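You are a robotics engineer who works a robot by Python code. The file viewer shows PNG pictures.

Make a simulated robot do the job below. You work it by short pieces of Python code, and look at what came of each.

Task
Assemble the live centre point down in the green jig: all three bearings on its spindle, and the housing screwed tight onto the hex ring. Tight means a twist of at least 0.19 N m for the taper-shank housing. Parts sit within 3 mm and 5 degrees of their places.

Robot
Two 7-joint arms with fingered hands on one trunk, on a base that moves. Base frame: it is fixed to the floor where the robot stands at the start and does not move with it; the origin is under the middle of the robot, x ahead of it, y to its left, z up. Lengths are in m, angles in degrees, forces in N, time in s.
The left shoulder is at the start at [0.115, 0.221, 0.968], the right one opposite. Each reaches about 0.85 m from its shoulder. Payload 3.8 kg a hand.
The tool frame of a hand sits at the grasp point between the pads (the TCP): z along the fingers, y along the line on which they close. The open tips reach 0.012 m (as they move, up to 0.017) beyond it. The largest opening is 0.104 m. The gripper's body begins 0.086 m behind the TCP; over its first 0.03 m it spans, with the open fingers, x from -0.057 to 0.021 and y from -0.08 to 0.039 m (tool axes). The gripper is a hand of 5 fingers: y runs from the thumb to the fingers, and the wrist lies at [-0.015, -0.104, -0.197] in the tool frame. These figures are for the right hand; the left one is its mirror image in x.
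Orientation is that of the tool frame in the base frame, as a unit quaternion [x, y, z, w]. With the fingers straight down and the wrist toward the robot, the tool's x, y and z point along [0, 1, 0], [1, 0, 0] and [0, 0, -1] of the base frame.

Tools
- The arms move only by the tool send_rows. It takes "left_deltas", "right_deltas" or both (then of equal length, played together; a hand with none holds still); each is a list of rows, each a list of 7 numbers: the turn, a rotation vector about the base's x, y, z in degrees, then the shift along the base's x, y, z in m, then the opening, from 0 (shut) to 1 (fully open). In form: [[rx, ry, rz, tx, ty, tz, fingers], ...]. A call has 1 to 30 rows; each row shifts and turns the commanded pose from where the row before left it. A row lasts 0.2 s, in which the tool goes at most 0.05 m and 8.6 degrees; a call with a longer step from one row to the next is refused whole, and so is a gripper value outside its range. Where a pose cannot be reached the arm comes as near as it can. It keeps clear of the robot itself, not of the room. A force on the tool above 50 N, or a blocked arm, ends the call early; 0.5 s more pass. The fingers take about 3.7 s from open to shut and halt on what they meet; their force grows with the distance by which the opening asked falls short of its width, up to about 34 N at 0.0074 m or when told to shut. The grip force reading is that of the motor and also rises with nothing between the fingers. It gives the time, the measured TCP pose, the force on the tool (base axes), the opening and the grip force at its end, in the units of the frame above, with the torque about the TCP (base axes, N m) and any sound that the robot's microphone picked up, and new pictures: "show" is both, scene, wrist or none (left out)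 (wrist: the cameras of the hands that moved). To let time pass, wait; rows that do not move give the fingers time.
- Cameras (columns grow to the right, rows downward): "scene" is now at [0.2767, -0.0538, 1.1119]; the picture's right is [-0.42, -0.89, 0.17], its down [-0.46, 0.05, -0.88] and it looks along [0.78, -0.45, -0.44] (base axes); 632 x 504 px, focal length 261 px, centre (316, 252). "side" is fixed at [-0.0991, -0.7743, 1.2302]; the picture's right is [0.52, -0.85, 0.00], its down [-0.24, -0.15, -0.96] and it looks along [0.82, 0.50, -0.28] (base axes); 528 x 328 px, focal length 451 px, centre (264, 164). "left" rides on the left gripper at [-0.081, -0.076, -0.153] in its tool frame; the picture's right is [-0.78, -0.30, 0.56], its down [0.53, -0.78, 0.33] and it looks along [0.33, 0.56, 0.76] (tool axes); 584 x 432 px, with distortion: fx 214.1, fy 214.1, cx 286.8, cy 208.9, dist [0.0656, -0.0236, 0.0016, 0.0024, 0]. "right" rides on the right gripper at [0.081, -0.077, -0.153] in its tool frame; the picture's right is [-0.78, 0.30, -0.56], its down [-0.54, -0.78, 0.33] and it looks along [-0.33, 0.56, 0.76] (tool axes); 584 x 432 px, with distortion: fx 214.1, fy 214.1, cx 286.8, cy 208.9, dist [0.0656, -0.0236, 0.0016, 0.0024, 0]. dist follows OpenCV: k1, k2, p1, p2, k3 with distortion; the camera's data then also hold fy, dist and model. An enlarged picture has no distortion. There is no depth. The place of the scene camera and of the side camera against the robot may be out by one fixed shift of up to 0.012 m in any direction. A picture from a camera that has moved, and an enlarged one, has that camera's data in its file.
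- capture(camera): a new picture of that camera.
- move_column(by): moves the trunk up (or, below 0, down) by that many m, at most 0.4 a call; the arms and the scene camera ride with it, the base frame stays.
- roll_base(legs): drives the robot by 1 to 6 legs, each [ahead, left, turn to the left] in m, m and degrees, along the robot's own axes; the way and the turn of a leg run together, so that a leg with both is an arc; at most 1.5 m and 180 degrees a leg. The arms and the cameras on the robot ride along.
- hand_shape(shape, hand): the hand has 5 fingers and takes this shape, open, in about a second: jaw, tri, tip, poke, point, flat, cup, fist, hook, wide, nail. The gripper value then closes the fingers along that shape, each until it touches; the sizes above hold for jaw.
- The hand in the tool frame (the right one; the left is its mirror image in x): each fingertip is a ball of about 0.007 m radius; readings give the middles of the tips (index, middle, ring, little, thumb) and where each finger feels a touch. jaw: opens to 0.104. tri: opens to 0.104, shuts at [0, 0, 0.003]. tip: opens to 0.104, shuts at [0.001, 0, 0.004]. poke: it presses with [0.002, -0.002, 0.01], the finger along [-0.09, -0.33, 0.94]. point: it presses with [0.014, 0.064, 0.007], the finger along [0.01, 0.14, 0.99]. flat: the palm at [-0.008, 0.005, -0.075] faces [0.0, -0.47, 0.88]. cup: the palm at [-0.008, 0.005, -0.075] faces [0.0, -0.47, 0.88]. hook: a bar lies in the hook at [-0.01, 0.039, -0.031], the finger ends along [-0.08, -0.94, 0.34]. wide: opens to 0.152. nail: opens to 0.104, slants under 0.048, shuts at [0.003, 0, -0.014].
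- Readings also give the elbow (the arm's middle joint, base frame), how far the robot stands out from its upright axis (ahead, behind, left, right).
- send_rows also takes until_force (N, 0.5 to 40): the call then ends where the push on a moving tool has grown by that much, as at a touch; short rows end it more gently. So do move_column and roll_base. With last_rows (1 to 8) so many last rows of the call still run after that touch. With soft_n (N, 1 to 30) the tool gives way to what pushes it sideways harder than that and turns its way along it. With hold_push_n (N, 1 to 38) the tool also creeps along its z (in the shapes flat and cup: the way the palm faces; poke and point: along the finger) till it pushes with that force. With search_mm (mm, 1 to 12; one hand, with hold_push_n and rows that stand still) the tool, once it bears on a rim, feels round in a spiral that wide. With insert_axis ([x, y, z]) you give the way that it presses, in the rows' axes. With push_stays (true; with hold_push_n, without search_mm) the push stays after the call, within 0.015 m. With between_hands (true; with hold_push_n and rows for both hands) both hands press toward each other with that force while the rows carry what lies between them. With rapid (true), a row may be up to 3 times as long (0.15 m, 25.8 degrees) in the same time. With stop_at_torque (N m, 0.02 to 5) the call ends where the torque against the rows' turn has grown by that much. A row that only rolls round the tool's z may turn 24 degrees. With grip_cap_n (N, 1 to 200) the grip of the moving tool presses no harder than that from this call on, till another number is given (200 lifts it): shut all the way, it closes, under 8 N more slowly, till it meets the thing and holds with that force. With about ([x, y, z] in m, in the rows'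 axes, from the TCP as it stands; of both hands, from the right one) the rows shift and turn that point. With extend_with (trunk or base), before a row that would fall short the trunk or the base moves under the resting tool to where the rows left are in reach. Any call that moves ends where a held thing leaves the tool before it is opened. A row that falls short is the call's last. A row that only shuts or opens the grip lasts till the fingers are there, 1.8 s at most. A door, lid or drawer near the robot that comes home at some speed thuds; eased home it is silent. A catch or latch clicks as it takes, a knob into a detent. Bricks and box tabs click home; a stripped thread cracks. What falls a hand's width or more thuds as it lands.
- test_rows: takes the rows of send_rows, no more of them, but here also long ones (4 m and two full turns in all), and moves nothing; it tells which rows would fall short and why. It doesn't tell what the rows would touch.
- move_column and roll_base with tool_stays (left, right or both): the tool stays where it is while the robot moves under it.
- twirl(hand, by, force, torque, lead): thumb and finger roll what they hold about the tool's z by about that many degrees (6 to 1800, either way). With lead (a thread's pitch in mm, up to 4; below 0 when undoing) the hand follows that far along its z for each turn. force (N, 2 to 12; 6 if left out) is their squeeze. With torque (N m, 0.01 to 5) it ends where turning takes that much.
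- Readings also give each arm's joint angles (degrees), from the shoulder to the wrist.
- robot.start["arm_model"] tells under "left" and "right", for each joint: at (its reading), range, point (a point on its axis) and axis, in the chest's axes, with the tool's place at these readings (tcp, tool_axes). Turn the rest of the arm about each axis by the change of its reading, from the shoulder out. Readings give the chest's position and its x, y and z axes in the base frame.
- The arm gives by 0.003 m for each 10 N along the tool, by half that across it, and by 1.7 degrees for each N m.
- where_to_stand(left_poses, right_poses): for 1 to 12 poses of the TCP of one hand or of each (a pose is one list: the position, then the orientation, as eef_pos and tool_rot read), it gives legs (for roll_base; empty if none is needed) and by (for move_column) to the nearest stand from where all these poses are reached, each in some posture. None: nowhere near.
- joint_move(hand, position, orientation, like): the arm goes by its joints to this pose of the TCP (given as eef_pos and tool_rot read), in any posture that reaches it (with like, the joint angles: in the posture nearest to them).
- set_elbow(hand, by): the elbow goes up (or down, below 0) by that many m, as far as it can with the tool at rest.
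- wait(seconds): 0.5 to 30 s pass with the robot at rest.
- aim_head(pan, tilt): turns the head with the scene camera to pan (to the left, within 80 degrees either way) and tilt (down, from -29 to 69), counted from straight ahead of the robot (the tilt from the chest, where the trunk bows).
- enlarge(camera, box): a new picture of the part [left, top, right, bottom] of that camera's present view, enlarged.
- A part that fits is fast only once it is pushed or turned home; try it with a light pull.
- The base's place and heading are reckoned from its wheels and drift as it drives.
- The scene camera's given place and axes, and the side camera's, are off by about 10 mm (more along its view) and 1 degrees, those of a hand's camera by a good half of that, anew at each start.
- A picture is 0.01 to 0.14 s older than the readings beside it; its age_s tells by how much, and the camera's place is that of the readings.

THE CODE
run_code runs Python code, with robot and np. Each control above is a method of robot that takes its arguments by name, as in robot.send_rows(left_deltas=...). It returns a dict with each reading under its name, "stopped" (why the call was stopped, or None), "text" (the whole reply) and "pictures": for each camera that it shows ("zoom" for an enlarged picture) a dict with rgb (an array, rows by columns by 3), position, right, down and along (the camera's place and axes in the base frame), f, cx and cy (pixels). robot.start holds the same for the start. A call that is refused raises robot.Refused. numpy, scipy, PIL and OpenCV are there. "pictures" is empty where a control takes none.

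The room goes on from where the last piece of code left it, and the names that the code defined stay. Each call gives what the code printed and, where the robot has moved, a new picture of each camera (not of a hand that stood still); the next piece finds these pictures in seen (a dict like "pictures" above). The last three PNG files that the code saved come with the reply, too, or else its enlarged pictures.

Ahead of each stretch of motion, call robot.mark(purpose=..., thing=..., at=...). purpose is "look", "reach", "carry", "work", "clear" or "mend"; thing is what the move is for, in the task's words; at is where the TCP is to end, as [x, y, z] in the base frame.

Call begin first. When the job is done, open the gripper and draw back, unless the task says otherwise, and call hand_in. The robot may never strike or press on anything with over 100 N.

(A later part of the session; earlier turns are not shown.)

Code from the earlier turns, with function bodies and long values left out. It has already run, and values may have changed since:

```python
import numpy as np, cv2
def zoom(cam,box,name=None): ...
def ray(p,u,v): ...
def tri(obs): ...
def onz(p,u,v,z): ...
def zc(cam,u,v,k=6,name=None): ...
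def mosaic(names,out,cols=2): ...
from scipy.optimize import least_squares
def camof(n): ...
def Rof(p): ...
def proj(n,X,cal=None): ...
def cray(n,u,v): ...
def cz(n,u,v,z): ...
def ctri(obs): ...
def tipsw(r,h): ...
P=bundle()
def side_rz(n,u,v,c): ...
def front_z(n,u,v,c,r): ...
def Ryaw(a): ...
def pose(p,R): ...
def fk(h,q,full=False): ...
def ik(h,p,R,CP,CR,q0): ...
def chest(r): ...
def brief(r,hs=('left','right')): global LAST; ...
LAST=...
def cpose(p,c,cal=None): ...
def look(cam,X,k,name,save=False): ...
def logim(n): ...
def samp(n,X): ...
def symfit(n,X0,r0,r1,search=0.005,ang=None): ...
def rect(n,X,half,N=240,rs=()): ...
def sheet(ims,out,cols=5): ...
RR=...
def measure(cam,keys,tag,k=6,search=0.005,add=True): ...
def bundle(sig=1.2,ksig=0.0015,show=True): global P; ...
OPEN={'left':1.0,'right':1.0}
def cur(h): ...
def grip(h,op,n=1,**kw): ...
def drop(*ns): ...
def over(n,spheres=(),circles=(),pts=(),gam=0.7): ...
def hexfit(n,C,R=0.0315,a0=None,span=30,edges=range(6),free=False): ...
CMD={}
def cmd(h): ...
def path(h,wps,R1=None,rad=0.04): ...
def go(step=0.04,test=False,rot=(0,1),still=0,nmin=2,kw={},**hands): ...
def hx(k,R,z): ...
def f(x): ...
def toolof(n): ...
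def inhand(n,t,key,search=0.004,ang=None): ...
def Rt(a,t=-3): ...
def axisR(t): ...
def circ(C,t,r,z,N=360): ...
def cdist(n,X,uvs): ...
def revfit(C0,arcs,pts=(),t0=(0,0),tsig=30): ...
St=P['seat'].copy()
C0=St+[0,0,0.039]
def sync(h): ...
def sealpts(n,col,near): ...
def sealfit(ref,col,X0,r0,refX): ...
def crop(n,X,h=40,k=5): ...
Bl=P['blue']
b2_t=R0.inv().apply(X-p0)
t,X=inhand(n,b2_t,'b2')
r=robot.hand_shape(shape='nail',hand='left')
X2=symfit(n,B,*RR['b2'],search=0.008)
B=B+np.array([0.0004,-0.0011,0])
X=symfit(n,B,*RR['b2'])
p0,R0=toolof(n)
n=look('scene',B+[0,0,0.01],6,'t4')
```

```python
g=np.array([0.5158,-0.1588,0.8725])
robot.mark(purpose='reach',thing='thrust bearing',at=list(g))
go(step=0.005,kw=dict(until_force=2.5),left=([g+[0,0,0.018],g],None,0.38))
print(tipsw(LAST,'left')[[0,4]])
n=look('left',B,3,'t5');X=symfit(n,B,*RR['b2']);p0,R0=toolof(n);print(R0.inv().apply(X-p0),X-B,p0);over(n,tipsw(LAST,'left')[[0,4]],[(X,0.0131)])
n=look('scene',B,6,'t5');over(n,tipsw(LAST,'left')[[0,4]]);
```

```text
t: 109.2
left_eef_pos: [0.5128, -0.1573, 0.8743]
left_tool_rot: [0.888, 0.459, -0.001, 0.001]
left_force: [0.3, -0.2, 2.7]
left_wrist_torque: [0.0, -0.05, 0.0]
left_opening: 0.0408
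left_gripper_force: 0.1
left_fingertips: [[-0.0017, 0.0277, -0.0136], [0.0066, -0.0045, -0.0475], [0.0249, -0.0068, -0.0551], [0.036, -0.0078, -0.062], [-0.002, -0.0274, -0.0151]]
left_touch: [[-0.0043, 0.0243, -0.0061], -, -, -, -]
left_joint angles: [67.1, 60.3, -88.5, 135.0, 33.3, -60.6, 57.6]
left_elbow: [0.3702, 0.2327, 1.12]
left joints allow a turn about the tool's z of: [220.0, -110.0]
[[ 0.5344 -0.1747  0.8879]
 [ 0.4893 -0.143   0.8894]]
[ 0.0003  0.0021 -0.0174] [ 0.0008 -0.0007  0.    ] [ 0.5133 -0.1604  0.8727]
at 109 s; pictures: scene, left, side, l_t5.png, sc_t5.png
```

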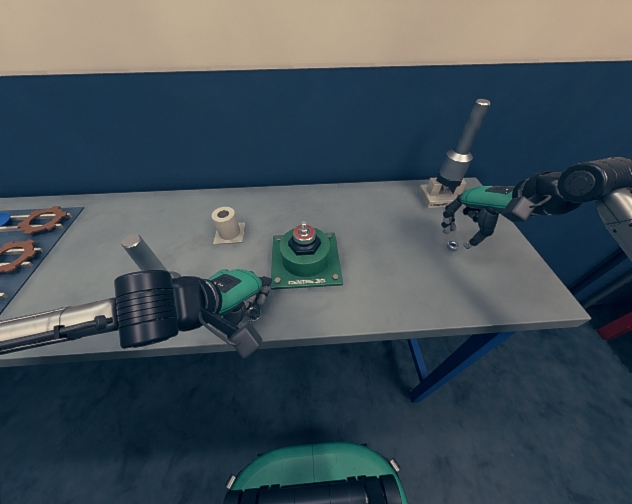

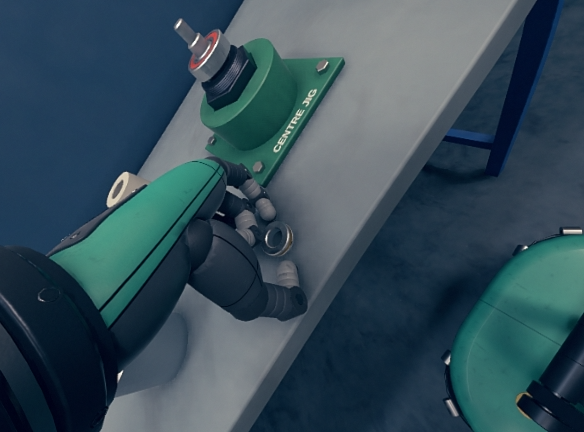

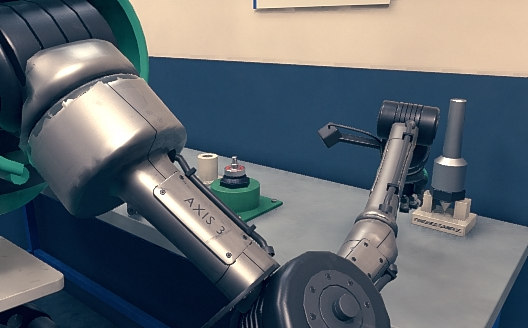

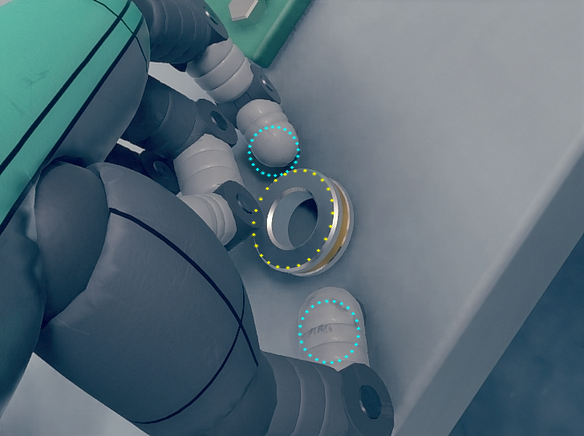

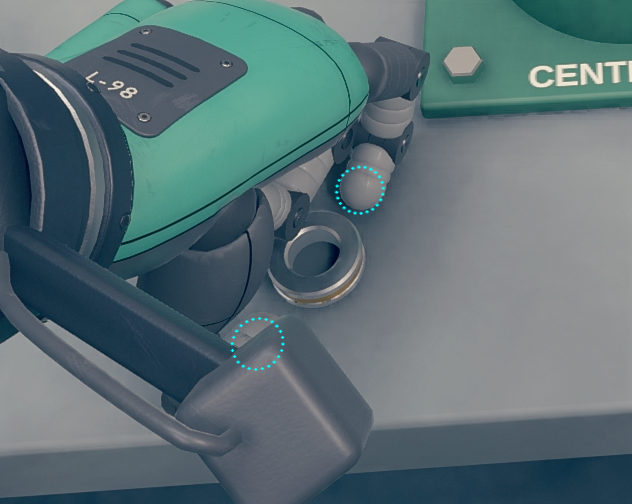

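```python
grip('left',0.0,3,grip_cap_n=5,hold_push_n=3);CMD['left']=None
print(tipsw(LAST,'left')[[0,4]])
n=look('left',B,4,'t6');X=symfit(n,B,*RR['b2']);p0,R0=toolof(n);b2_t=R0.inv().apply(X-p0);print(b2_t,X-B,p0);over(n,tipsw(LAST,'left')[[0,4]],[(X,0.0131)])
n=look('scene',B,8,'t6');over(n,tipsw(LAST,'left')[[0,4]]);
```

```text
t: 111.4
left_eef_pos: [0.5142, -0.1595, 0.873]
left_tool_rot: [0.888, 0.459, -0.002, 0.002]
left_force: [-0.3, 0.4, 4.0]
left_mean force: [0.03, 0.91, 3.44]
left_wrist_torque: [-0.01, -0.03, -0.02]
left_opening: 0.0224
left_gripper_force: 5.3
left_fingertips: [[-0.0021, 0.0182, -0.0136], [0.0085, -0.0042, -0.0562], [0.0243, -0.0065, -0.0641], [0.0362, -0.0058, -0.0691], [-0.0037, -0.0207, -0.0152]]
left_touch: [[-0.0027, 0.0133, -0.0104], -, -, -, [-0.0028, -0.0153, -0.0129]]
left_joint angles: [67.0, 60.3, -88.5, 134.9, 33.2, -60.4, 57.5]
left_elbow: [0.3702, 0.2327, 1.12]
left joints allow a turn about the tool's z of: [220.0, -110.0]
[[ 0.5279 -0.1717  0.8866]
 [ 0.4952 -0.1505  0.8882]]
[-0.0002 -0.0011 -0.0179] [-0.0021  0.0007  0.    ] [ 0.5134 -0.1605  0.8722]
at 111 s; pictures: scene, left, side, l_t6.png, sc_t6.png
```

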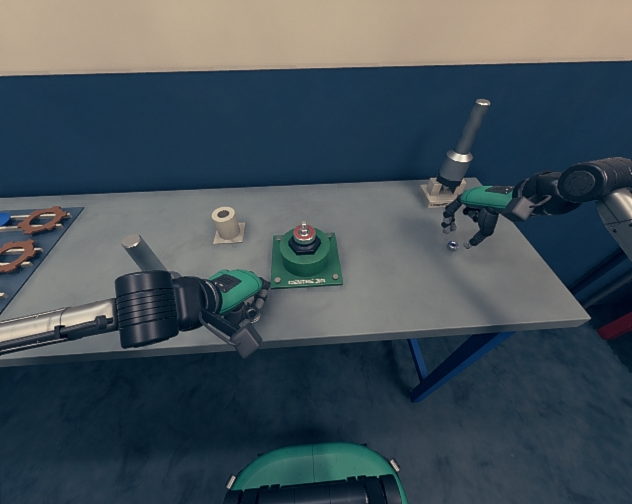

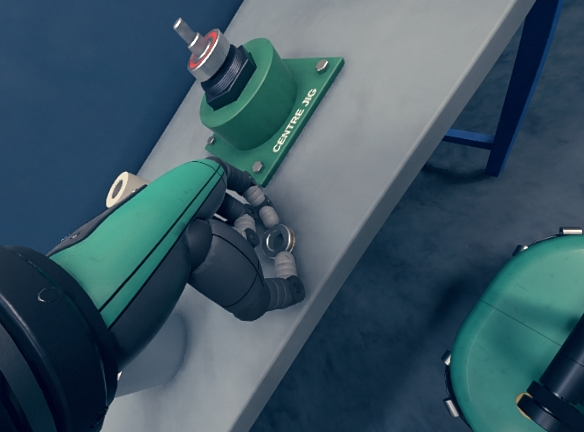

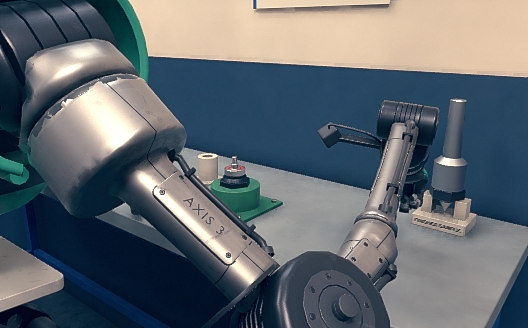

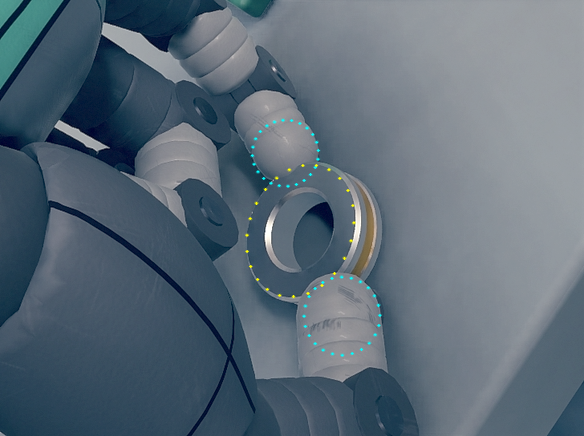

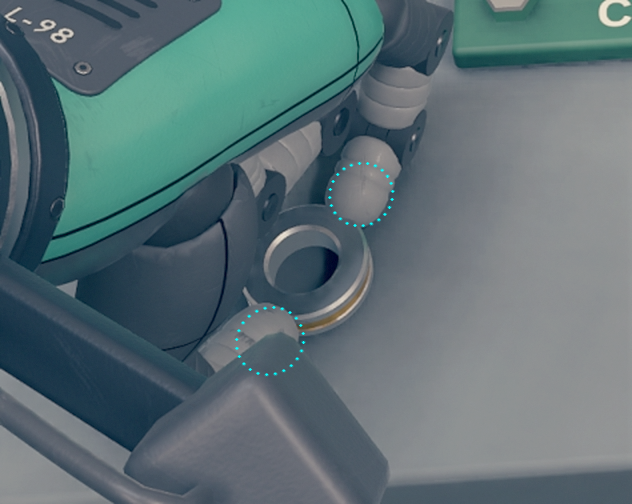

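```python
sync('left');CMD['left']=(CMD['left'][0],Ryaw(-35))
robot.mark(purpose='carry',thing='thrust bearing',at=[St[0],St[1],0.956])
go(step=0.006,still=3,left=([cmd('left')[0]+[0,0,0.013]],None))
n=look('left',B+[0,0,0.012],4,'t7');t,X=inhand(n,b2_t,'b2');print(t,b2_t,X);over(n,[],[(X,0.0131),(X,0.0085)])
n=look('scene',B+[0,0,0.012],8,'t7');over(n,[],[(X,0.0131),(X,0.0085)]);
```

```text
commanded [ 0.5149 -0.1583  0.8722] measured [ 0.5142 -0.1595  0.873 ]
t: 112.9
left_eef_pos: [0.5143, -0.1566, 0.8856]
left_tool_rot: [0.888, 0.46, -0.001, 0.001]
left_force: [-0.3, -1.0, -1.0]
left_mean force: [-0.32, 0.03, -0.15]
left_wrist_torque: [-0.02, -0.01, 0.02]
left_opening: 0.0218
left_gripper_force: 4.6
left_fingertips: [[-0.0016, 0.0178, -0.0129], [0.0085, -0.0042, -0.0562], [0.0243, -0.0065, -0.0641], [0.0362, -0.0058, -0.0691], [-0.004, -0.0199, -0.0157]]
left_touch: [[-0.0017, 0.0138, -0.0132], -, -, -, [-0.0017, -0.0152, -0.0124]]
left_joint angles: [68.2, 60.9, -87.3, 136.0, 35.6, -61.6, 56.8]
left_elbow: [0.3716, 0.2348, 1.1262]
left joints allow a turn about the tool's z of: [220.0, -110.0]
[-0.0005 -0.001  -0.0179] [-0.0002 -0.0011 -0.0179] [ 0.5133 -0.1584  0.9018]
at 113 s; pictures: scene, left, side, l_t7.png, sc_t7.png
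```

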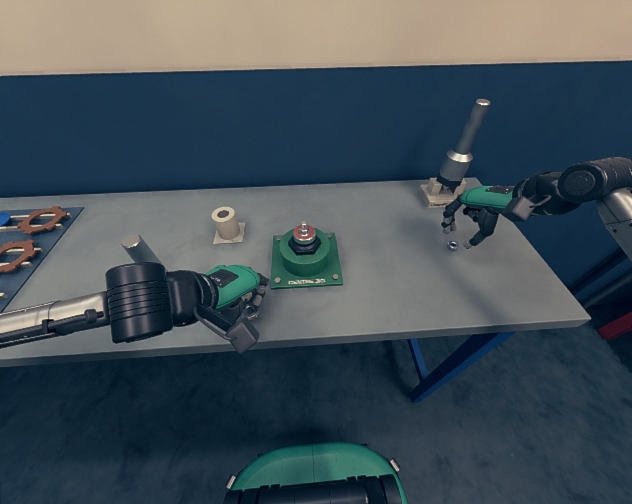

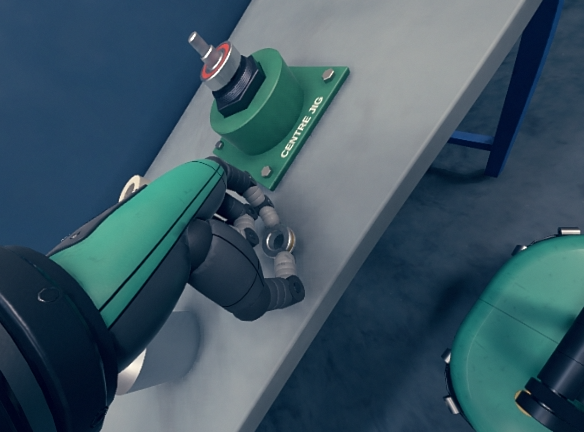

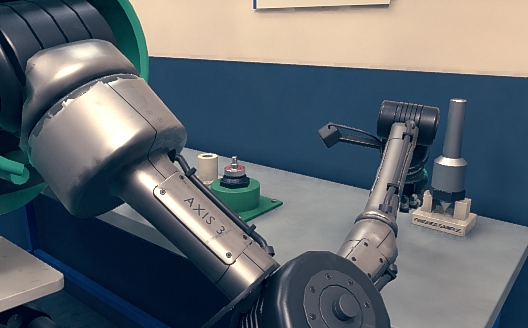

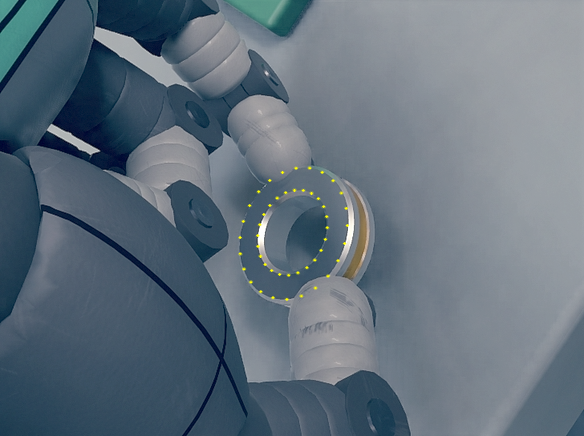

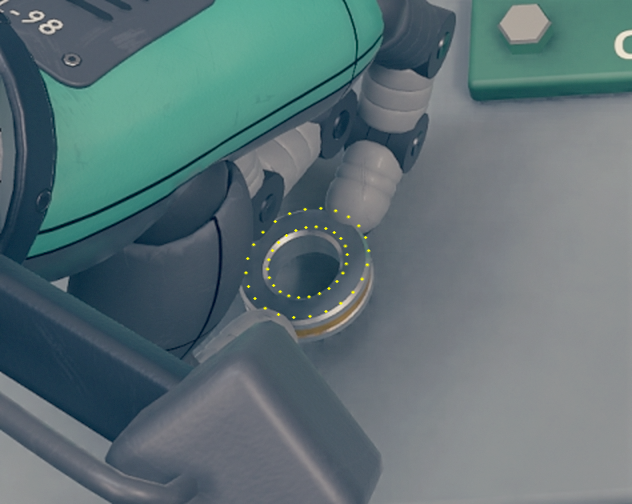

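```python
p0=cmd('left')[0];Rj=Ryaw(-55);b2_t=np.array([-0.001,-0.0006,-0.017])
g=np.array([St[0],St[1],C0[2]+0.004+0.009])-Rj.apply(b2_t);print(g)
mv=dict(left=([p0+[0,0,0.1],[g[0],g[1],1.012],[g[0],g[1],0.995],g],Rj))
t=go(test=True,rot=(0.15,0.85),**mv);print(t['text'])
if 'every row is in reach' in t['text']:
    go(step=0.02,still=2,rot=(0.15,0.85),**mv)
    cs=[(C0,0.0042),(St+[0,0,0.016],0.0179),(C0+[0,0,0.013],0.0131)]
    for cam,k in(('left',4),('scene',7),('side',7)): n=look(cam,C0,k,'t8');over(n,[],cs)
    t,X=inhand('l_t8',b2_t,'b2');print(t,X-C0)
```

```text
[ 0.6212 -0.2734  0.9831]
every row is in reach
left fingertips at the last pose, as now bent (base frame): [[0.63, -0.289, 0.996], [0.626, -0.266, 1.04], [0.638, -0.254, 1.046], [0.647, -0.248, 1.051], [0.607, -0.259, 0.998]]
t: 117.8
left_eef_pos: [0.6212, -0.274, 0.9832]
left_tool_rot: [0.955, 0.298, -0.001, -0.001]
left_force: [0.3, -0.1, 0.8]
left_mean force: [0.08, 0.23, -0.13]
left_wrist_torque: [-0.01, 0.0, -0.01]
left_opening: 0.0221
left_gripper_force: 4.7
left_fingertips: [[-0.0012, 0.0173, -0.0136], [0.0085, -0.0042, -0.0562], [0.0256, -0.0051, -0.0638], [0.0362, -0.0058, -0.0691], [-0.0017, -0.0199, -0.0149]]
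left_touch: [[-0.0018, 0.0131, -0.0123], -, -, -, [-0.0017, -0.0146, -0.014]]
left_joint angles: [83.0, 35.3, -79.1, 104.2, 68.3, -61.3, 22.1]
left_elbow: [0.4597, 0.1269, 1.1509]
left joints allow a turn about the tool's z of: [130.0, -170.0]
[ 0.0002 -0.0005 -0.017 ] [ 0.001  -0.0003  0.0136]
at 118 s; pictures: scene, left, side, l_t8.png, sc_t8.png, sd_t8.png
```

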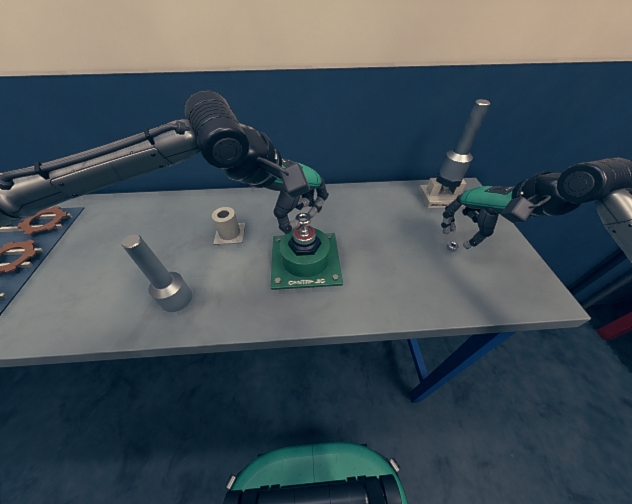

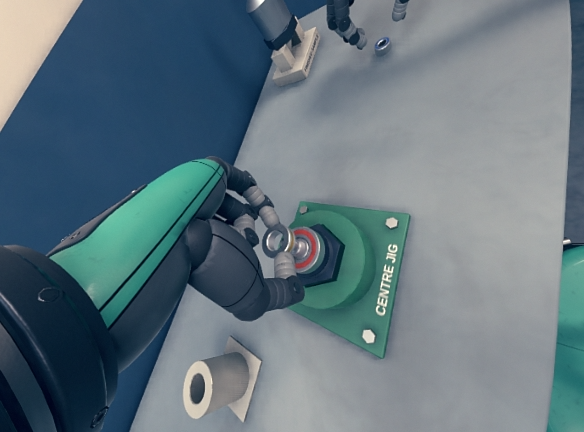

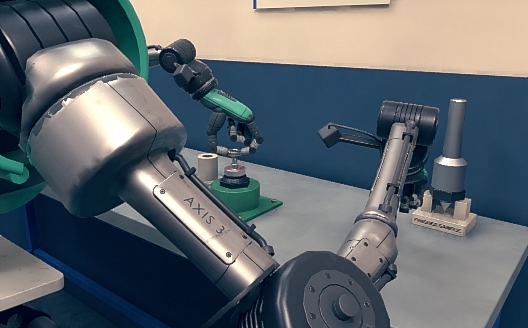

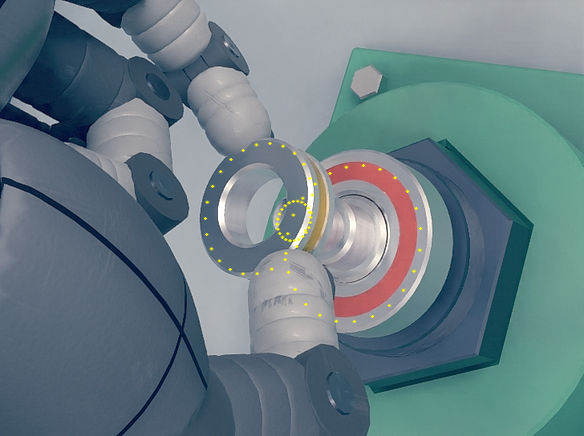

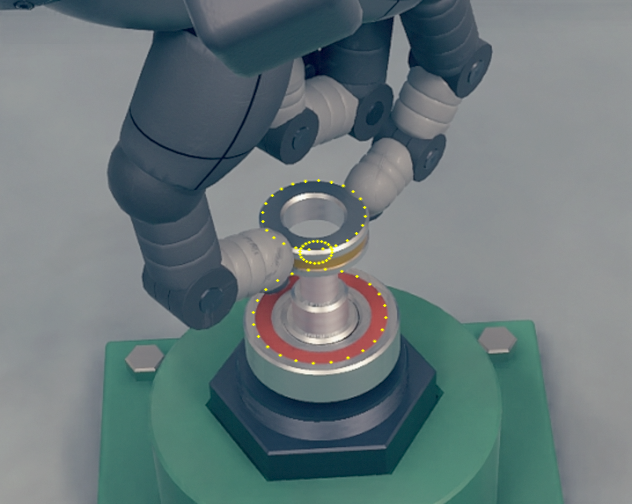

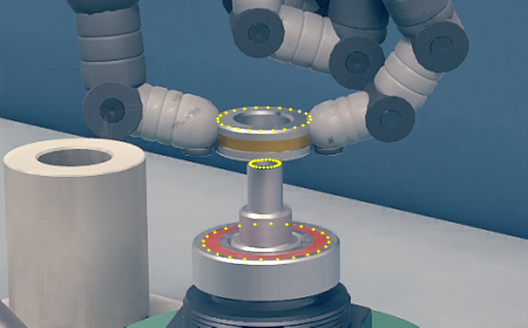

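```python
p0=cmd('left')[0]
go(step=0.004,kw=dict(until_force=2.5),left=([p0+[-0.0005,0,-0.004],p0+[-0.0005,0,-0.029]],None))
cs=[(C0,0.0042),(St+[0,0,0.016],0.0179),(St+[0,0,0.025],0.0131)]
for cam,k in(('left',4),('scene',7),('side',7)): n=look(cam,C0-[0,0,0.01],k,'t9');over(n,[],cs)
```

```text
t: 120.6
left_eef_pos: [0.6208, -0.2741, 0.9571]
left_tool_rot: [0.955, 0.298, -0.001, -0.001]
left_force: [-0.9, -0.4, 1.0]
left_wrist_torque: [-0.05, 0.0, 0.01]
left_opening: 0.0226
left_gripper_force: 5.1
left_fingertips: [[-0.0012, 0.0173, -0.0136], [0.0085, -0.0042, -0.0562], [0.0256, -0.0051, -0.0638], [0.0362, -0.0058, -0.0691], [-0.003, -0.0204, -0.015]]
left_touch: [[-0.0025, 0.0132, -0.0123], -, -, -, [-0.0027, -0.0142, -0.0144]]
left_joint angles: [80.3, 35.3, -80.4, 103.8, 65.5, -58.9, 22.3]
left_elbow: [0.4547, 0.1288, 1.1408]
left joints allow a turn about the tool's z of: [130.0, -170.0]
stopped in row 12 (left hand): the force on the tool changed by as much as was asked; the commanded pose now lies on the row's line, as far along as the tool got
at 121 s; pictures: scene, left, side, l_t9.png, sc_t9.png, sd_t9.png
```

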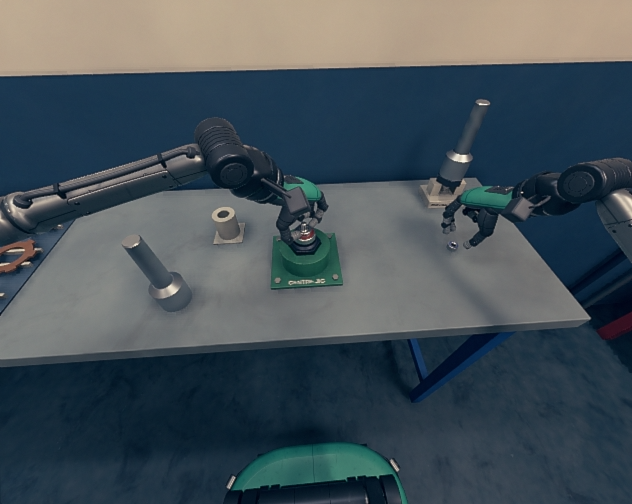

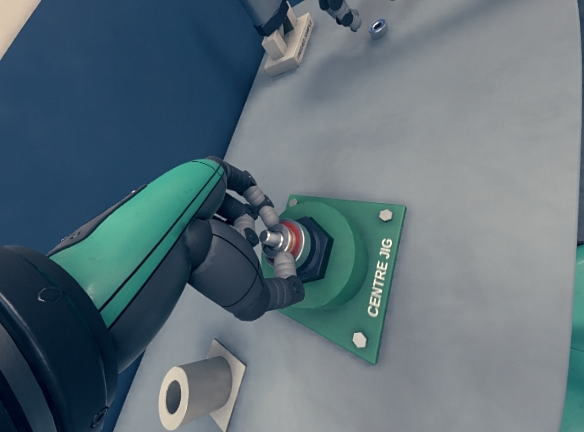

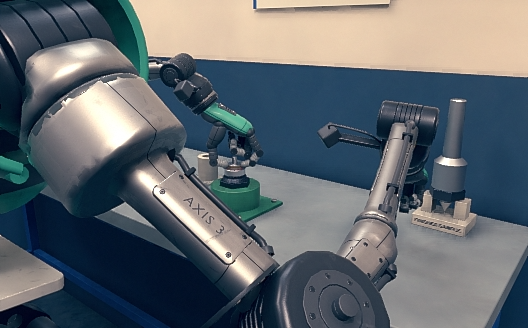

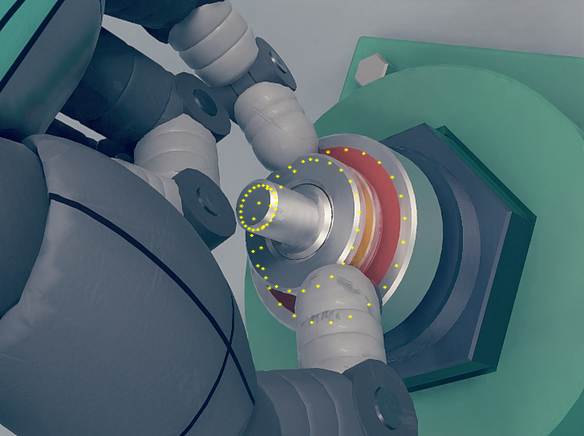

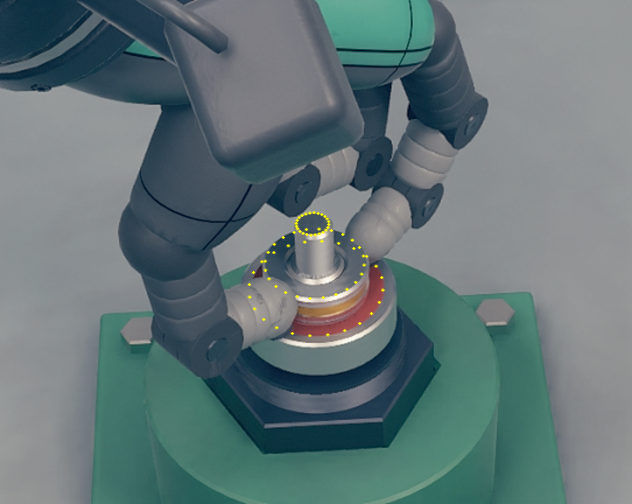

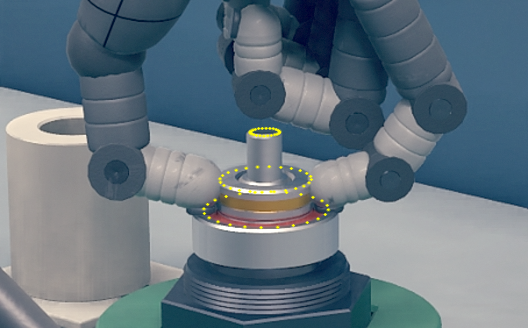

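```python
sync('left');H=P['hous']
n=look('right',Bl,4,'u0');X=symfit(n,Bl,*RR['blue']);print('blue',X-Bl)
robot.mark(purpose='clear',thing='thrust bearing',at=[H[0],H[1],1.075])
grip('left',0.35,1)
robot.mark(purpose='reach',thing='blue bearing',at=[Bl[0],Bl[1],0.873])
r=robot.hand_shape(shape='nail',hand='right');OPEN['right']=0.32;LAST=r
p0=cmd('left')[0];gr=np.array([Bl[0],Bl[1],0.898])-Ryaw(15).apply([0.002,0,0])
mv=dict(left=([p0+[0,0,0.035],p0+[0,0,0.12],[H[0],H[1]-0.04,1.10],[H[0],H[1],1.075]],Rt(-40,-1),0.40),right=([gr],Ryaw(15),0.32))
t=go(test=True,rot=(0.25,1),**mv);print(t['text'])
if 'every row is in reach' in t['text']:
    go(step=0.03,rot=(0.25,1),still=2,**mv)
    n=look('right',Bl+[0,0,0.01],3,'u1');X=symfit(n,Bl,*RR['blue']);p0,R0=toolof(n);print(R0.inv().apply(X-p0),X-Bl,p0);over(n,tipsw(LAST,'right')[[0,4]],[(X,0.0101)])
    n=look('side',Bl+[0,0,0.01],6,'u1');over(n,tipsw(LAST,'right')[[0,4]],[(Bl,0.0101)])
    n=look('scene',Bl+[0,0,0.01],6,'u1');over(n,tipsw(LAST,'right')[[0,4]],[(Bl,0.0101)])
```

```text
commanded [ 0.6203 -0.2739  0.9573] measured [ 0.6208 -0.2741  0.9571]
blue [0.0006 0.0004 0.    ]
t: 122.2
left_eef_pos: [0.6204, -0.274, 0.9571]
left_tool_rot: [0.954, 0.299, -0.002, 0.0]
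left_force: [1.4, 0.8, 2.4]
left_mean force: [0.27, 0.4, 1.34]
left_wrist_torque: [-0.02, 0.01, -0.01]
left_opening: 0.037
left_gripper_force: 0.0
left_fingertips: [[-0.0027, 0.0254, -0.0137], [0.0093, -0.004, -0.0482], [0.0248, -0.0068, -0.056], [0.0361, -0.0083, -0.0625], [-0.0011, -0.0261, -0.0148]]
left_touch: [-, [0.0028, 0.001, -0.028], -, -, -]
left_joint angles: [80.4, 35.3, -80.3, 103.7, 65.6, -59.0, 22.2]
left_elbow: [0.4547, 0.1288, 1.1408]
left joints allow a turn about the tool's z of: [130.0, -170.0]
every row is in reach
left fingertips at the last pose, as now bent (base frame): [[0.595, -0.037, 1.089], [0.58, -0.011, 1.121], [0.587, 0.004, 1.13], [0.593, 0.014, 1.137], [0.556, -0.004, 1.089]]
right fingertips at the last pose, as now bent (base frame): [[0.645, -0.579, 0.896], [0.587, -0.603, 0.943], [0.588, -0.619, 0.953], [0.59, -0.631, 0.959], [0.532, -0.609, 0.896]]
t: 127.7
left_eef_pos: [0.5775, -0.0214, 1.0753]
left_tool_rot: [0.907, 0.421, 0.004, 0.012]
left_force: [0.0, -0.2, 0.6]
left_mean force: [0.12, -0.15, -0.21]
left_wrist_torque: [-0.02, 0.0, -0.01]
left_opening: 0.042
left_gripper_force: 0.1
left_fingertips: [[-0.0018, 0.0278, -0.014], [0.0095, -0.0041, -0.0473], [0.0257, -0.0067, -0.0547], [0.0361, -0.0083, -0.0625], [-0.0003, -0.0293, -0.0137]]
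left_joint angles: [82.3, 85.1, -63.5, 129.0, 90.2, -63.7, 12.5]
left_elbow: [0.2815, 0.2949, 1.2]
right_eef_pos: [0.5889, -0.5925, 0.8976]
right_tool_rot: [0.609, 0.793, 0.003, 0.004]
right_force: [0.2, 0.0, -0.4]
right_mean force: [0.47, 0.16, -0.02]
right_wrist_torque: [0.01, 0.04, 0.0]
right_opening: 0.0337
right_gripper_force: 0.0
right_fingertips: [[0.0019, 0.0235, -0.0143], [-0.009, -0.0042, -0.0472], [-0.0246, -0.0066, -0.0551], [-0.0356, -0.0084, -0.0615], [0.0022, -0.0248, -0.0151]]
right_joint angles: [14.4, 47.2, -1.4, 105.4, 55.9, -71.6, -9.3]
right_elbow: [0.1708, -0.6454, 1.0082]
left joints allow a turn about the tool's z of: [180.0, -160.0]
right joints allow a turn about the tool's z of: [230.0, -160.0]
[ 0.0009 -0.0011  0.0044] [-0.0013  0.001   0.    ] [ 0.5883 -0.5923  0.8959]
at 128 s; pictures: scene, right, left, side, r_u1.png, sd_u1.png, sc_u1.png
```

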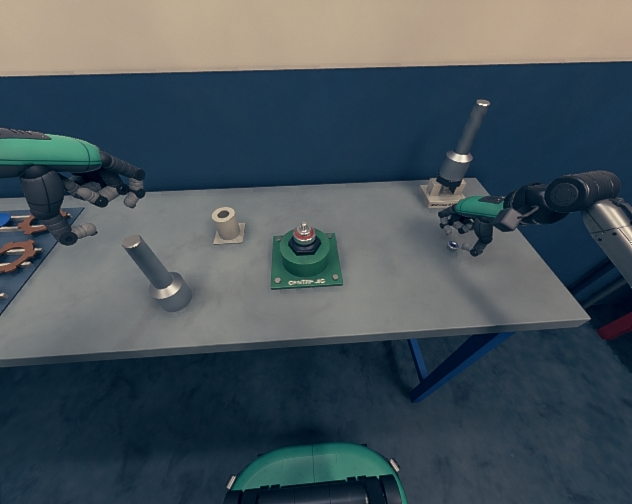

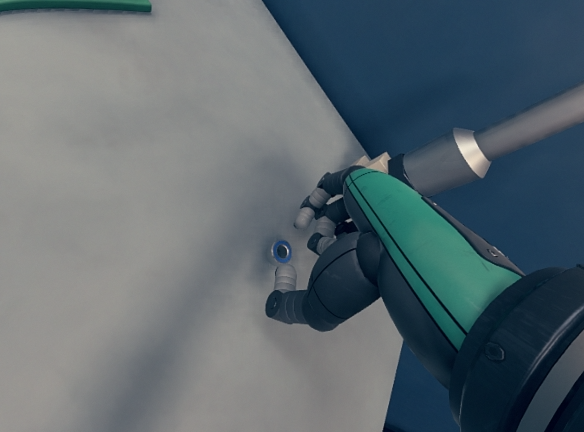

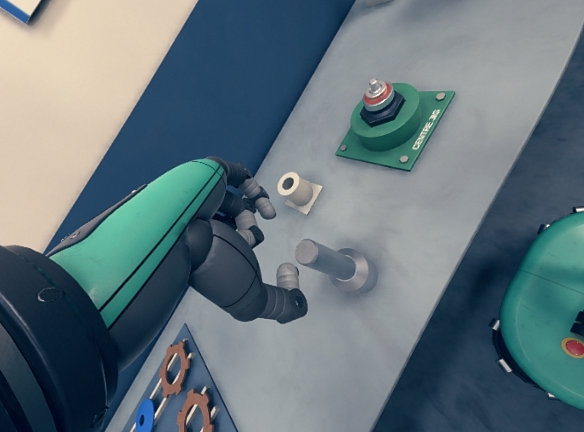

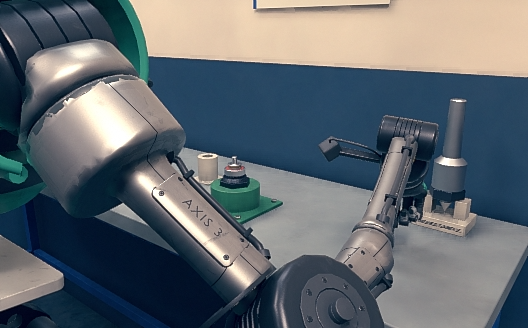

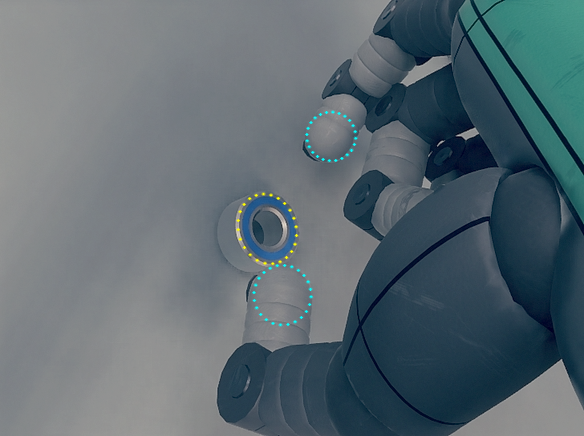

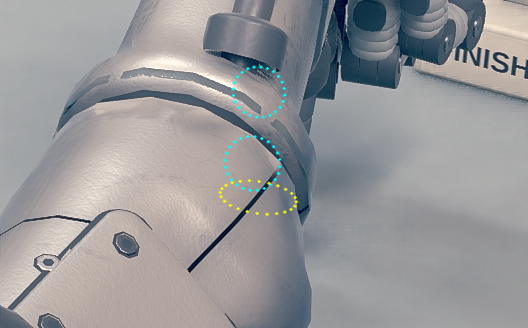

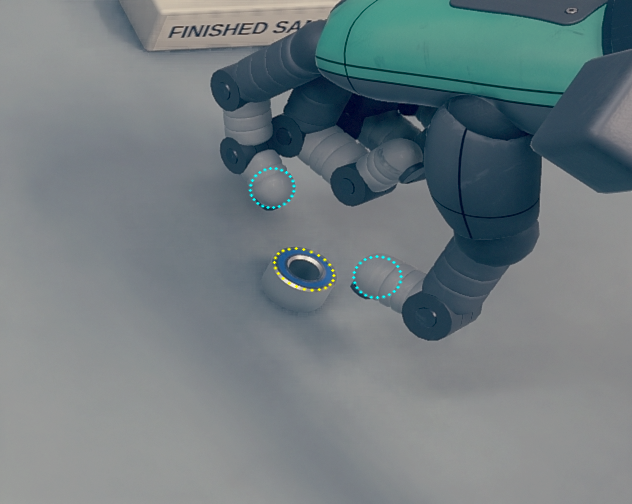

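```python
g=cmd('right')[0]+[0,-0.0008,0];g[2]=0.8712
go(step=0.005,kw=dict(until_force=2.5),right=([g+[0,0,0.015],g],None))
T_=tipsw(LAST,'right')[[0,4]];print(T_,T_.mean(0)-Bl)
n=look('right',Bl,4,'u2');X=symfit(n,Bl,*RR['blue']);p0,R0=toolof(n);t=R0.inv().apply(X-p0);print(t,X-Bl,p0);over(n,T_,[(X,0.0101)])
if abs(t[0]-0.0022)<0.0015:
    grip('right',0.0,3,grip_cap_n=5,hold_push_n=3);CMD['right']=None
    n=look('right',Bl,4,'u3');X=symfit(n,Bl,*RR['blue']);p0,R0=toolof(n);blue_t=R0.inv().apply(X-p0);print(blue_t,X-Bl,p0);over(n,[],[(X,0.0101)])
n=look('scene',Bl,7,'u3');over(n,tipsw(LAST,'right')[[0,4]],[(Bl,0.0101)]);
```

```text
t: 129.8
right_eef_pos: [0.5876, -0.5957, 0.8729]
right_tool_rot: [0.609, 0.793, 0.003, 0.004]
right_force: [-0.4, 1.0, 1.6]
right_wrist_torque: [0.03, -0.06, 0.02]
right_opening: 0.0338
right_gripper_force: 0.1
right_fingertips: [[0.0019, 0.0235, -0.0143], [-0.009, -0.0042, -0.0472], [-0.0246, -0.0066, -0.0551], [-0.0356, -0.0084, -0.0615], [0.0022, -0.0248, -0.0151]]
right_touch: [[0.0062, 0.0207, -0.0075], -, -, -, -]
right_joint angles: [12.5, 46.1, -2.0, 103.6, 55.0, -68.4, -11.1]
right_elbow: [0.1672, -0.6389, 1.001]
right joints allow a turn about the tool's z of: [230.0, -160.0]
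[[ 0.6097 -0.5878  0.8874]
 [ 0.5629 -0.6     0.8878]] [-0.0021 -0.0011 -0.0039]
[ 0.0016  0.0005 -0.0205] [-0.0008 -0.0004  0.    ] [ 0.5878 -0.5948  0.871 ]
t: 131.7
right_eef_pos: [0.5876, -0.596, 0.8729]
right_tool_rot: [0.609, 0.793, -0.002, 0.003]
right_force: [0.6, -0.5, 2.7]
right_mean force: [0.6, 0.05, 2.99]
right_wrist_torque: [0.01, -0.05, -0.02]
right_opening: 0.0177
right_gripper_force: 5.0
right_fingertips: [[0.0025, 0.0157, -0.014], [-0.0086, -0.0047, -0.0544], [-0.0245, -0.0069, -0.0624], [-0.036, -0.0076, -0.068], [0.0031, -0.0171, -0.0149]]
right_touch: [[0.0024, 0.0136, -0.0112], -, -, -, [0.0021, -0.0104, -0.0147]]
right_joint angles: [13.1, 46.2, -2.5, 103.5, 54.7, -68.9, -10.8]
right_elbow: [0.1676, -0.6427, 1.0005]
right joints allow a turn about the tool's z of: [230.0, -160.0]
[ 0.0011 -0.0002 -0.0191] [-0.0002 -0.0003  0.    ] [ 0.5887 -0.5941  0.8723]
at 132 s; pictures: scene, right, side, r_u2.png, r_u3.png, sc_u3.png
```

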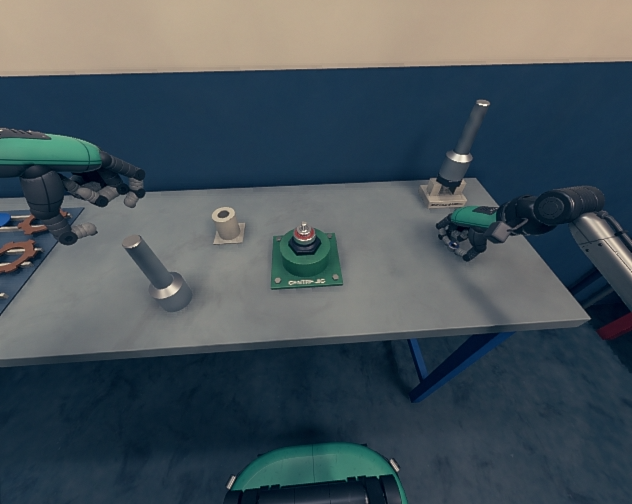

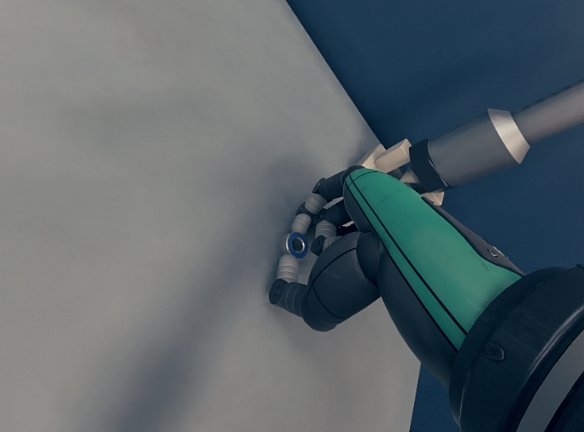

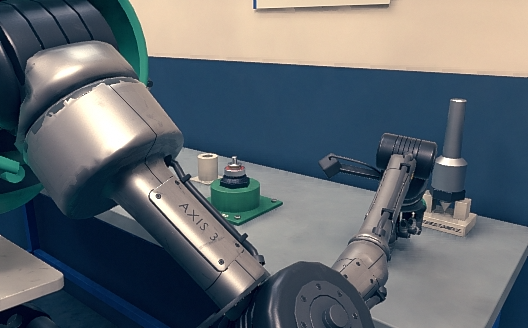

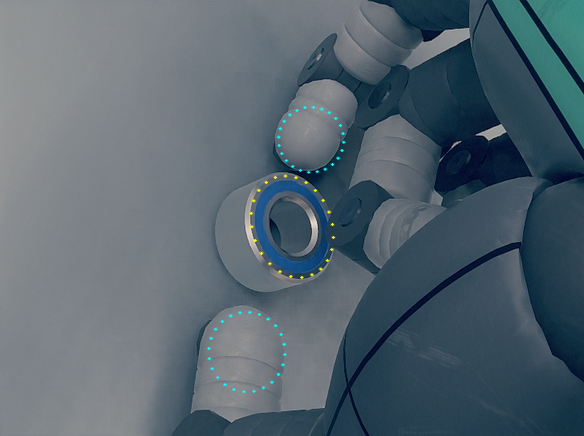

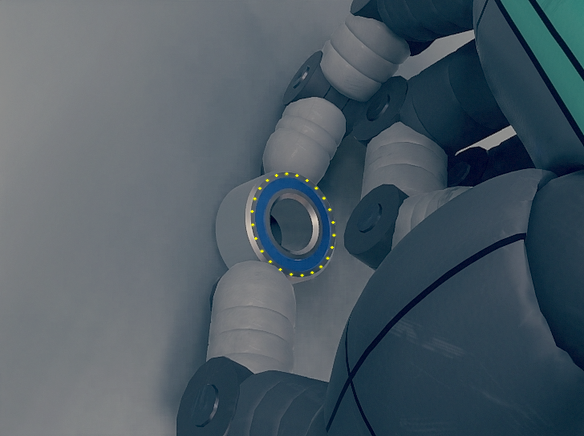

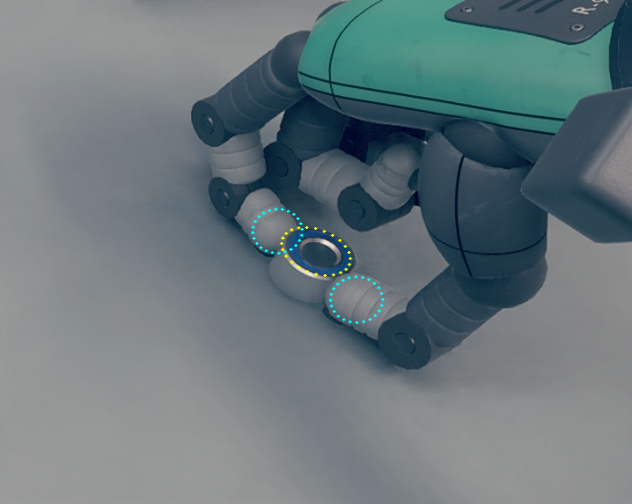

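```python
sync('right');CMD['right']=(CMD['right'][0],Ryaw(15))
robot.mark(purpose='carry',thing='blue bearing',at=[St[0],St[1],0.965])
go(step=0.006,still=2,right=([cmd('right')[0]+[0,0,0.014]],None))
n=look('right',Bl+[0,0,0.013],4,'u4');t,X=inhand(n,blue_t,'blue');print(t,blue_t,X);over(n,[],[(X,0.0101)])
if np.linalg.norm(t-blue_t)<0.001:
    p0=cmd('right')[0];Rj=Ryaw(48);blue_t=t+[0.0005,-0.0005,0.0008]
    g=np.array([St[0],St[1],C0[2]+0.005+0.010])-Rj.apply(blue_t);print(g)
    mv=dict(right=([p0+(g-p0)*[0.1,0.1,0]+[0,0,0.09],[g[0],g[1],1.015],[g[0],g[1],0.997],g],Rj))
    t=go(test=True,rot=(0.15,0.85),**mv);print(t['text'])
    if 'every row is in reach' in t['text']:
        go(step=0.024,still=2,rot=(0.15,0.85),**mv)
        cs=[(C0,0.0042),(St+[0,0,0.016],0.0179),(C0+[0,0,0.015],0.0093)]
        for cam,k in(('right',4),('scene',7),('left',6)): n=look(cam,C0,k,'u5');over(n,[],cs)
        t,X=inhand('r_u5',blue_t,'blue');print(t,X-C0)
```

```text
commanded [ 0.5882 -0.5948  0.871 ] measured [ 0.5876 -0.596   0.8729]
t: 133.1
right_eef_pos: [0.5876, -0.5956, 0.884]
right_tool_rot: [0.608, 0.794, -0.003, 0.001]
right_force: [-0.9, -0.2, -0.6]
right_mean force: [0.18, 0.06, -0.48]
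right_wrist_torque: [0.01, 0.03, 0.01]
right_opening: 0.0174
right_gripper_force: 2.9
right_fingertips: [[0.0025, 0.0157, -0.014], [-0.0089, -0.0024, -0.0533], [-0.0248, -0.0061, -0.0623], [-0.0359, -0.0075, -0.0669], [0.0031, -0.0171, -0.0149]]
right_touch: [[0.0016, 0.0108, -0.0134], -, -, -, [0.002, -0.0102, -0.0142]]
right_joint angles: [13.7, 46.9, -2.0, 104.4, 55.3, -70.4, -10.1]
right_elbow: [0.1713, -0.6424, 1.0077]
right joints allow a turn about the tool's z of: [100.0, -160.0]
[ 0.0011 -0.0001 -0.0192] [ 0.0011 -0.0002 -0.0191] [ 0.5867 -0.594   0.9018]
[ 0.6216 -0.2741  0.9838]
every row is in reach
right fingertips at the last pose, as now bent (base frame): [[0.63, -0.26, 0.998], [0.626, -0.282, 1.038], [0.636, -0.295, 1.046], [0.643, -0.303, 1.051], [0.608, -0.285, 0.999]]
t: 139.0
right_eef_pos: [0.6227, -0.2739, 0.9855]
right_tool_rot: [0.357, 0.934, -0.001, 0.002]
right_force: [-0.2, 0.3, -0.4]
right_mean force: [-0.02, -0.16, 0.05]
right_wrist_torque: [0.0, -0.02, -0.03]
right_opening: 0.0173
right_gripper_force: 2.7
right_fingertips: [[0.0025, 0.0157, -0.014], [-0.0093, -0.0027, -0.0531], [-0.0254, -0.0065, -0.0612], [-0.0359, -0.0075, -0.0669], [0.0018, -0.0173, -0.0141]]
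right_touch: [[0.002, 0.011, -0.014], -, -, -, [0.0025, -0.0104, -0.0153]]
right_joint angles: [49.7, 20.9, -37.3, 103.7, 52.1, -86.6, -5.0]
right_elbow: [0.3388, -0.5391, 1.0167]
right joints allow a turn about the tool's z of: [170.0, -160.0]
[ 0.0005 -0.0001 -0.0183] [ 0.0012 -0.0001  0.0155]
at 139 s; pictures: scene, right, side, r_u5.png, sc_u5.png, l_u5.png
```

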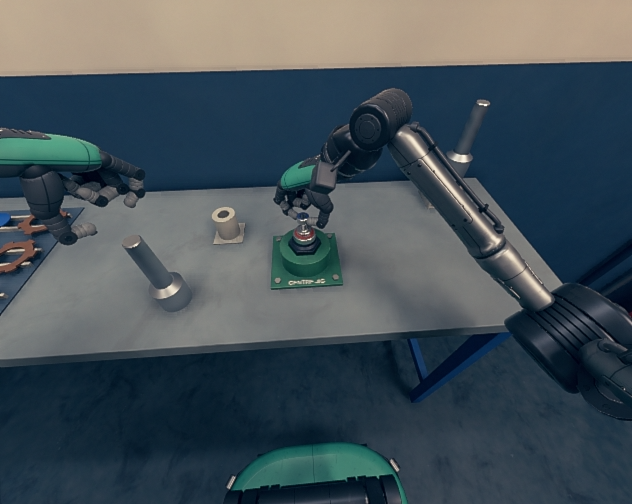

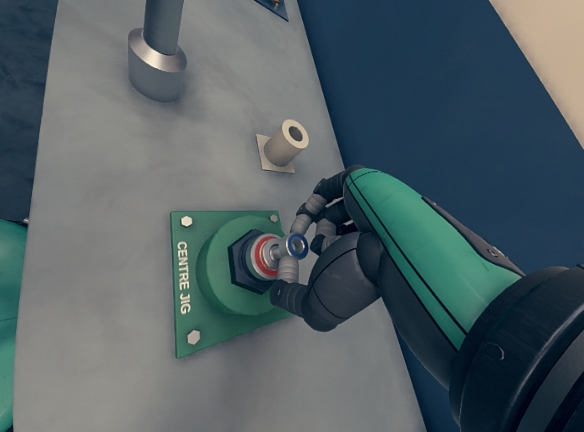

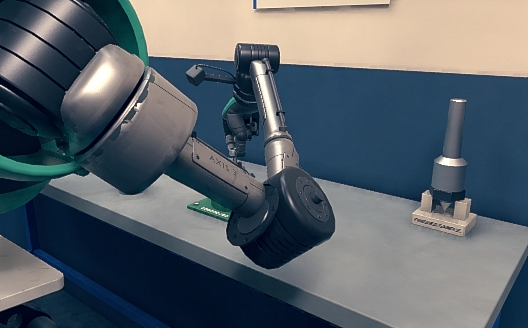

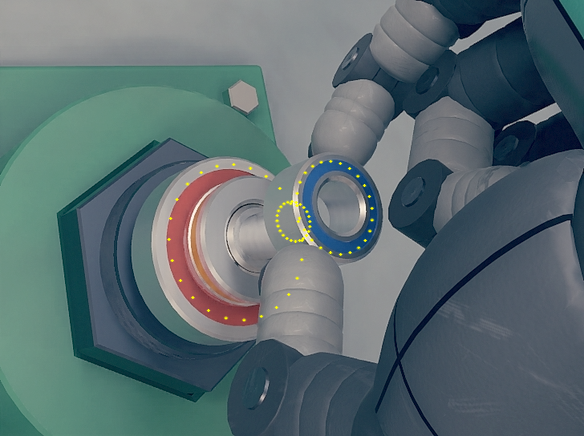

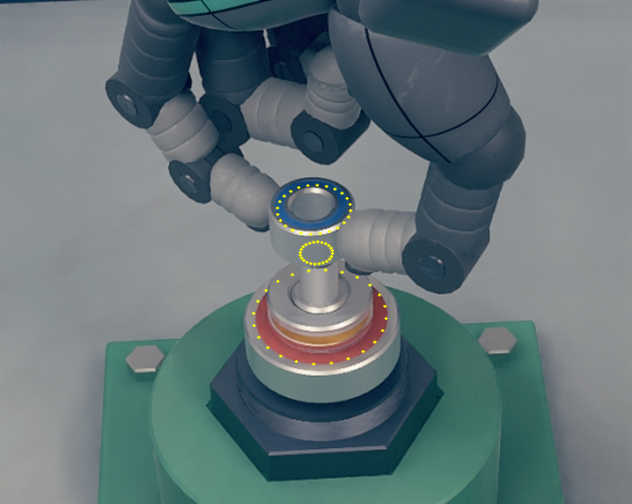

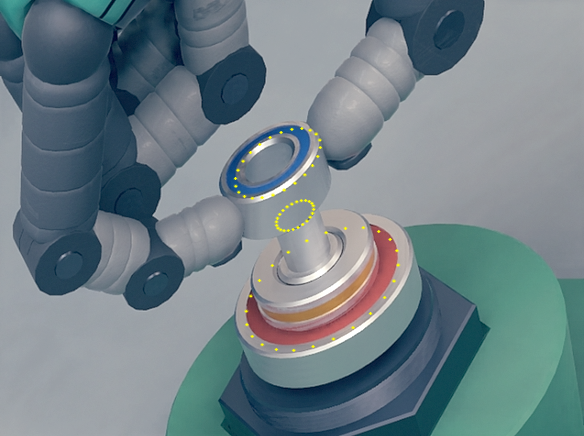

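```python
def regred(n):
    Xr=St+[0,0,0.016];p=sealpts(n,'red',circ(Xr,(0,0),0.0205,0,40));c=circ(Xr,(0,0),0.01792,0)
    s=least_squares(lambda d:cdist(n,c,p-d),[0.1,0.1],loss='cauchy',f_scale=0.7)
    Xb=St+[0,0,0.025];X=symfit(n,Xb,0.0065,0.0135,search=0.003);d2=proj(n,X)[0]-proj(n,Xb)[0]
    print(n,'red',s.x.round(1),np.median(abs(s.fun)).round(2),'thrust',d2.round(1))
    return s.x
ref={n:proj(n,C0)[0]+regred(n) for n in('r_u5','sc_u5','l_u5')}
x=sealfit(ref,'blue',C0+[0,0,0.0155],0.0093,C0)
```

```text
r_u5 red [-1.9  6.2] 0.41 thrust [-2.9  4.8]
sc_u5 red [2.7 1.8] 0.42 thrust [15.1  4.9]
l_u5 red [ 0.9 -4.4] 0.3 thrust [-0.6 -2.9]
offset [ 2.18  0.68 -0.1 ] lean [-0.06 -1.16] r 9.48 rms 0.77
at 139 s; pictures: none, as the robot has not moved
```

```python
go(step=0.002,nmin=3,still=1,right=([cmd('right')[0]+[-0.0017,-0.0005,-0.003]],None))
cs=[(C0,0.0042),(St+[0,0,0.016],0.0179),(C0+[0,0,0.0124],0.0095)]
for cam,k in(('right',4),('scene',7),('left',6)): n=look(cam,C0,k,'u6');over(n,[],cs)
ref={n:proj(n,C0)[0]+regred(n) for n in('r_u6','sc_u6','l_u6')}
x=sealfit(ref,'blue',C0+[0,0,0.0124],0.0095,C0)
```

```text
t: 139.9
right_eef_pos: [0.6207, -0.2746, 0.9833]
right_tool_rot: [0.357, 0.934, -0.001, 0.002]
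right_force: [0.3, 0.1, 0.9]
right_wrist_torque: [0.04, 0.0, -0.01]
right_opening: 0.0173
right_gripper_force: 3.2
right_fingertips: [[0.0025, 0.0157, -0.014], [-0.0093, -0.0027, -0.0531], [-0.0254, -0.0065, -0.0612], [-0.0359, -0.0075, -0.0669], [0.0018, -0.0173, -0.0141]]
right_touch: [[0.0018, 0.0106, -0.0153], -, -, -, [0.0024, -0.011, -0.0154]]
right_joint angles: [49.3, 21.2, -37.3, 104.2, 52.1, -86.4, -4.9]
right_elbow: [0.3388, -0.5388, 1.0161]
right joints allow a turn about the tool's z of: [170.0, -160.0]
r_u6 red [-2.8  9.6] 0.25 thrust [-3.9  8.1]
sc_u6 red [2.5 1.7] 0.4 thrust [1. 2.]
l_u6 red [ 0.6 -4.1] 0.38 thrust [-1.9 -5.5]
offset [0.46 0.04 1.03] lean [ 0.05 -1.04] r 9.47 rms 0.72
at 140 s; pictures: scene, side, r_u6.png, sc_u6.png, l_u6.png
```

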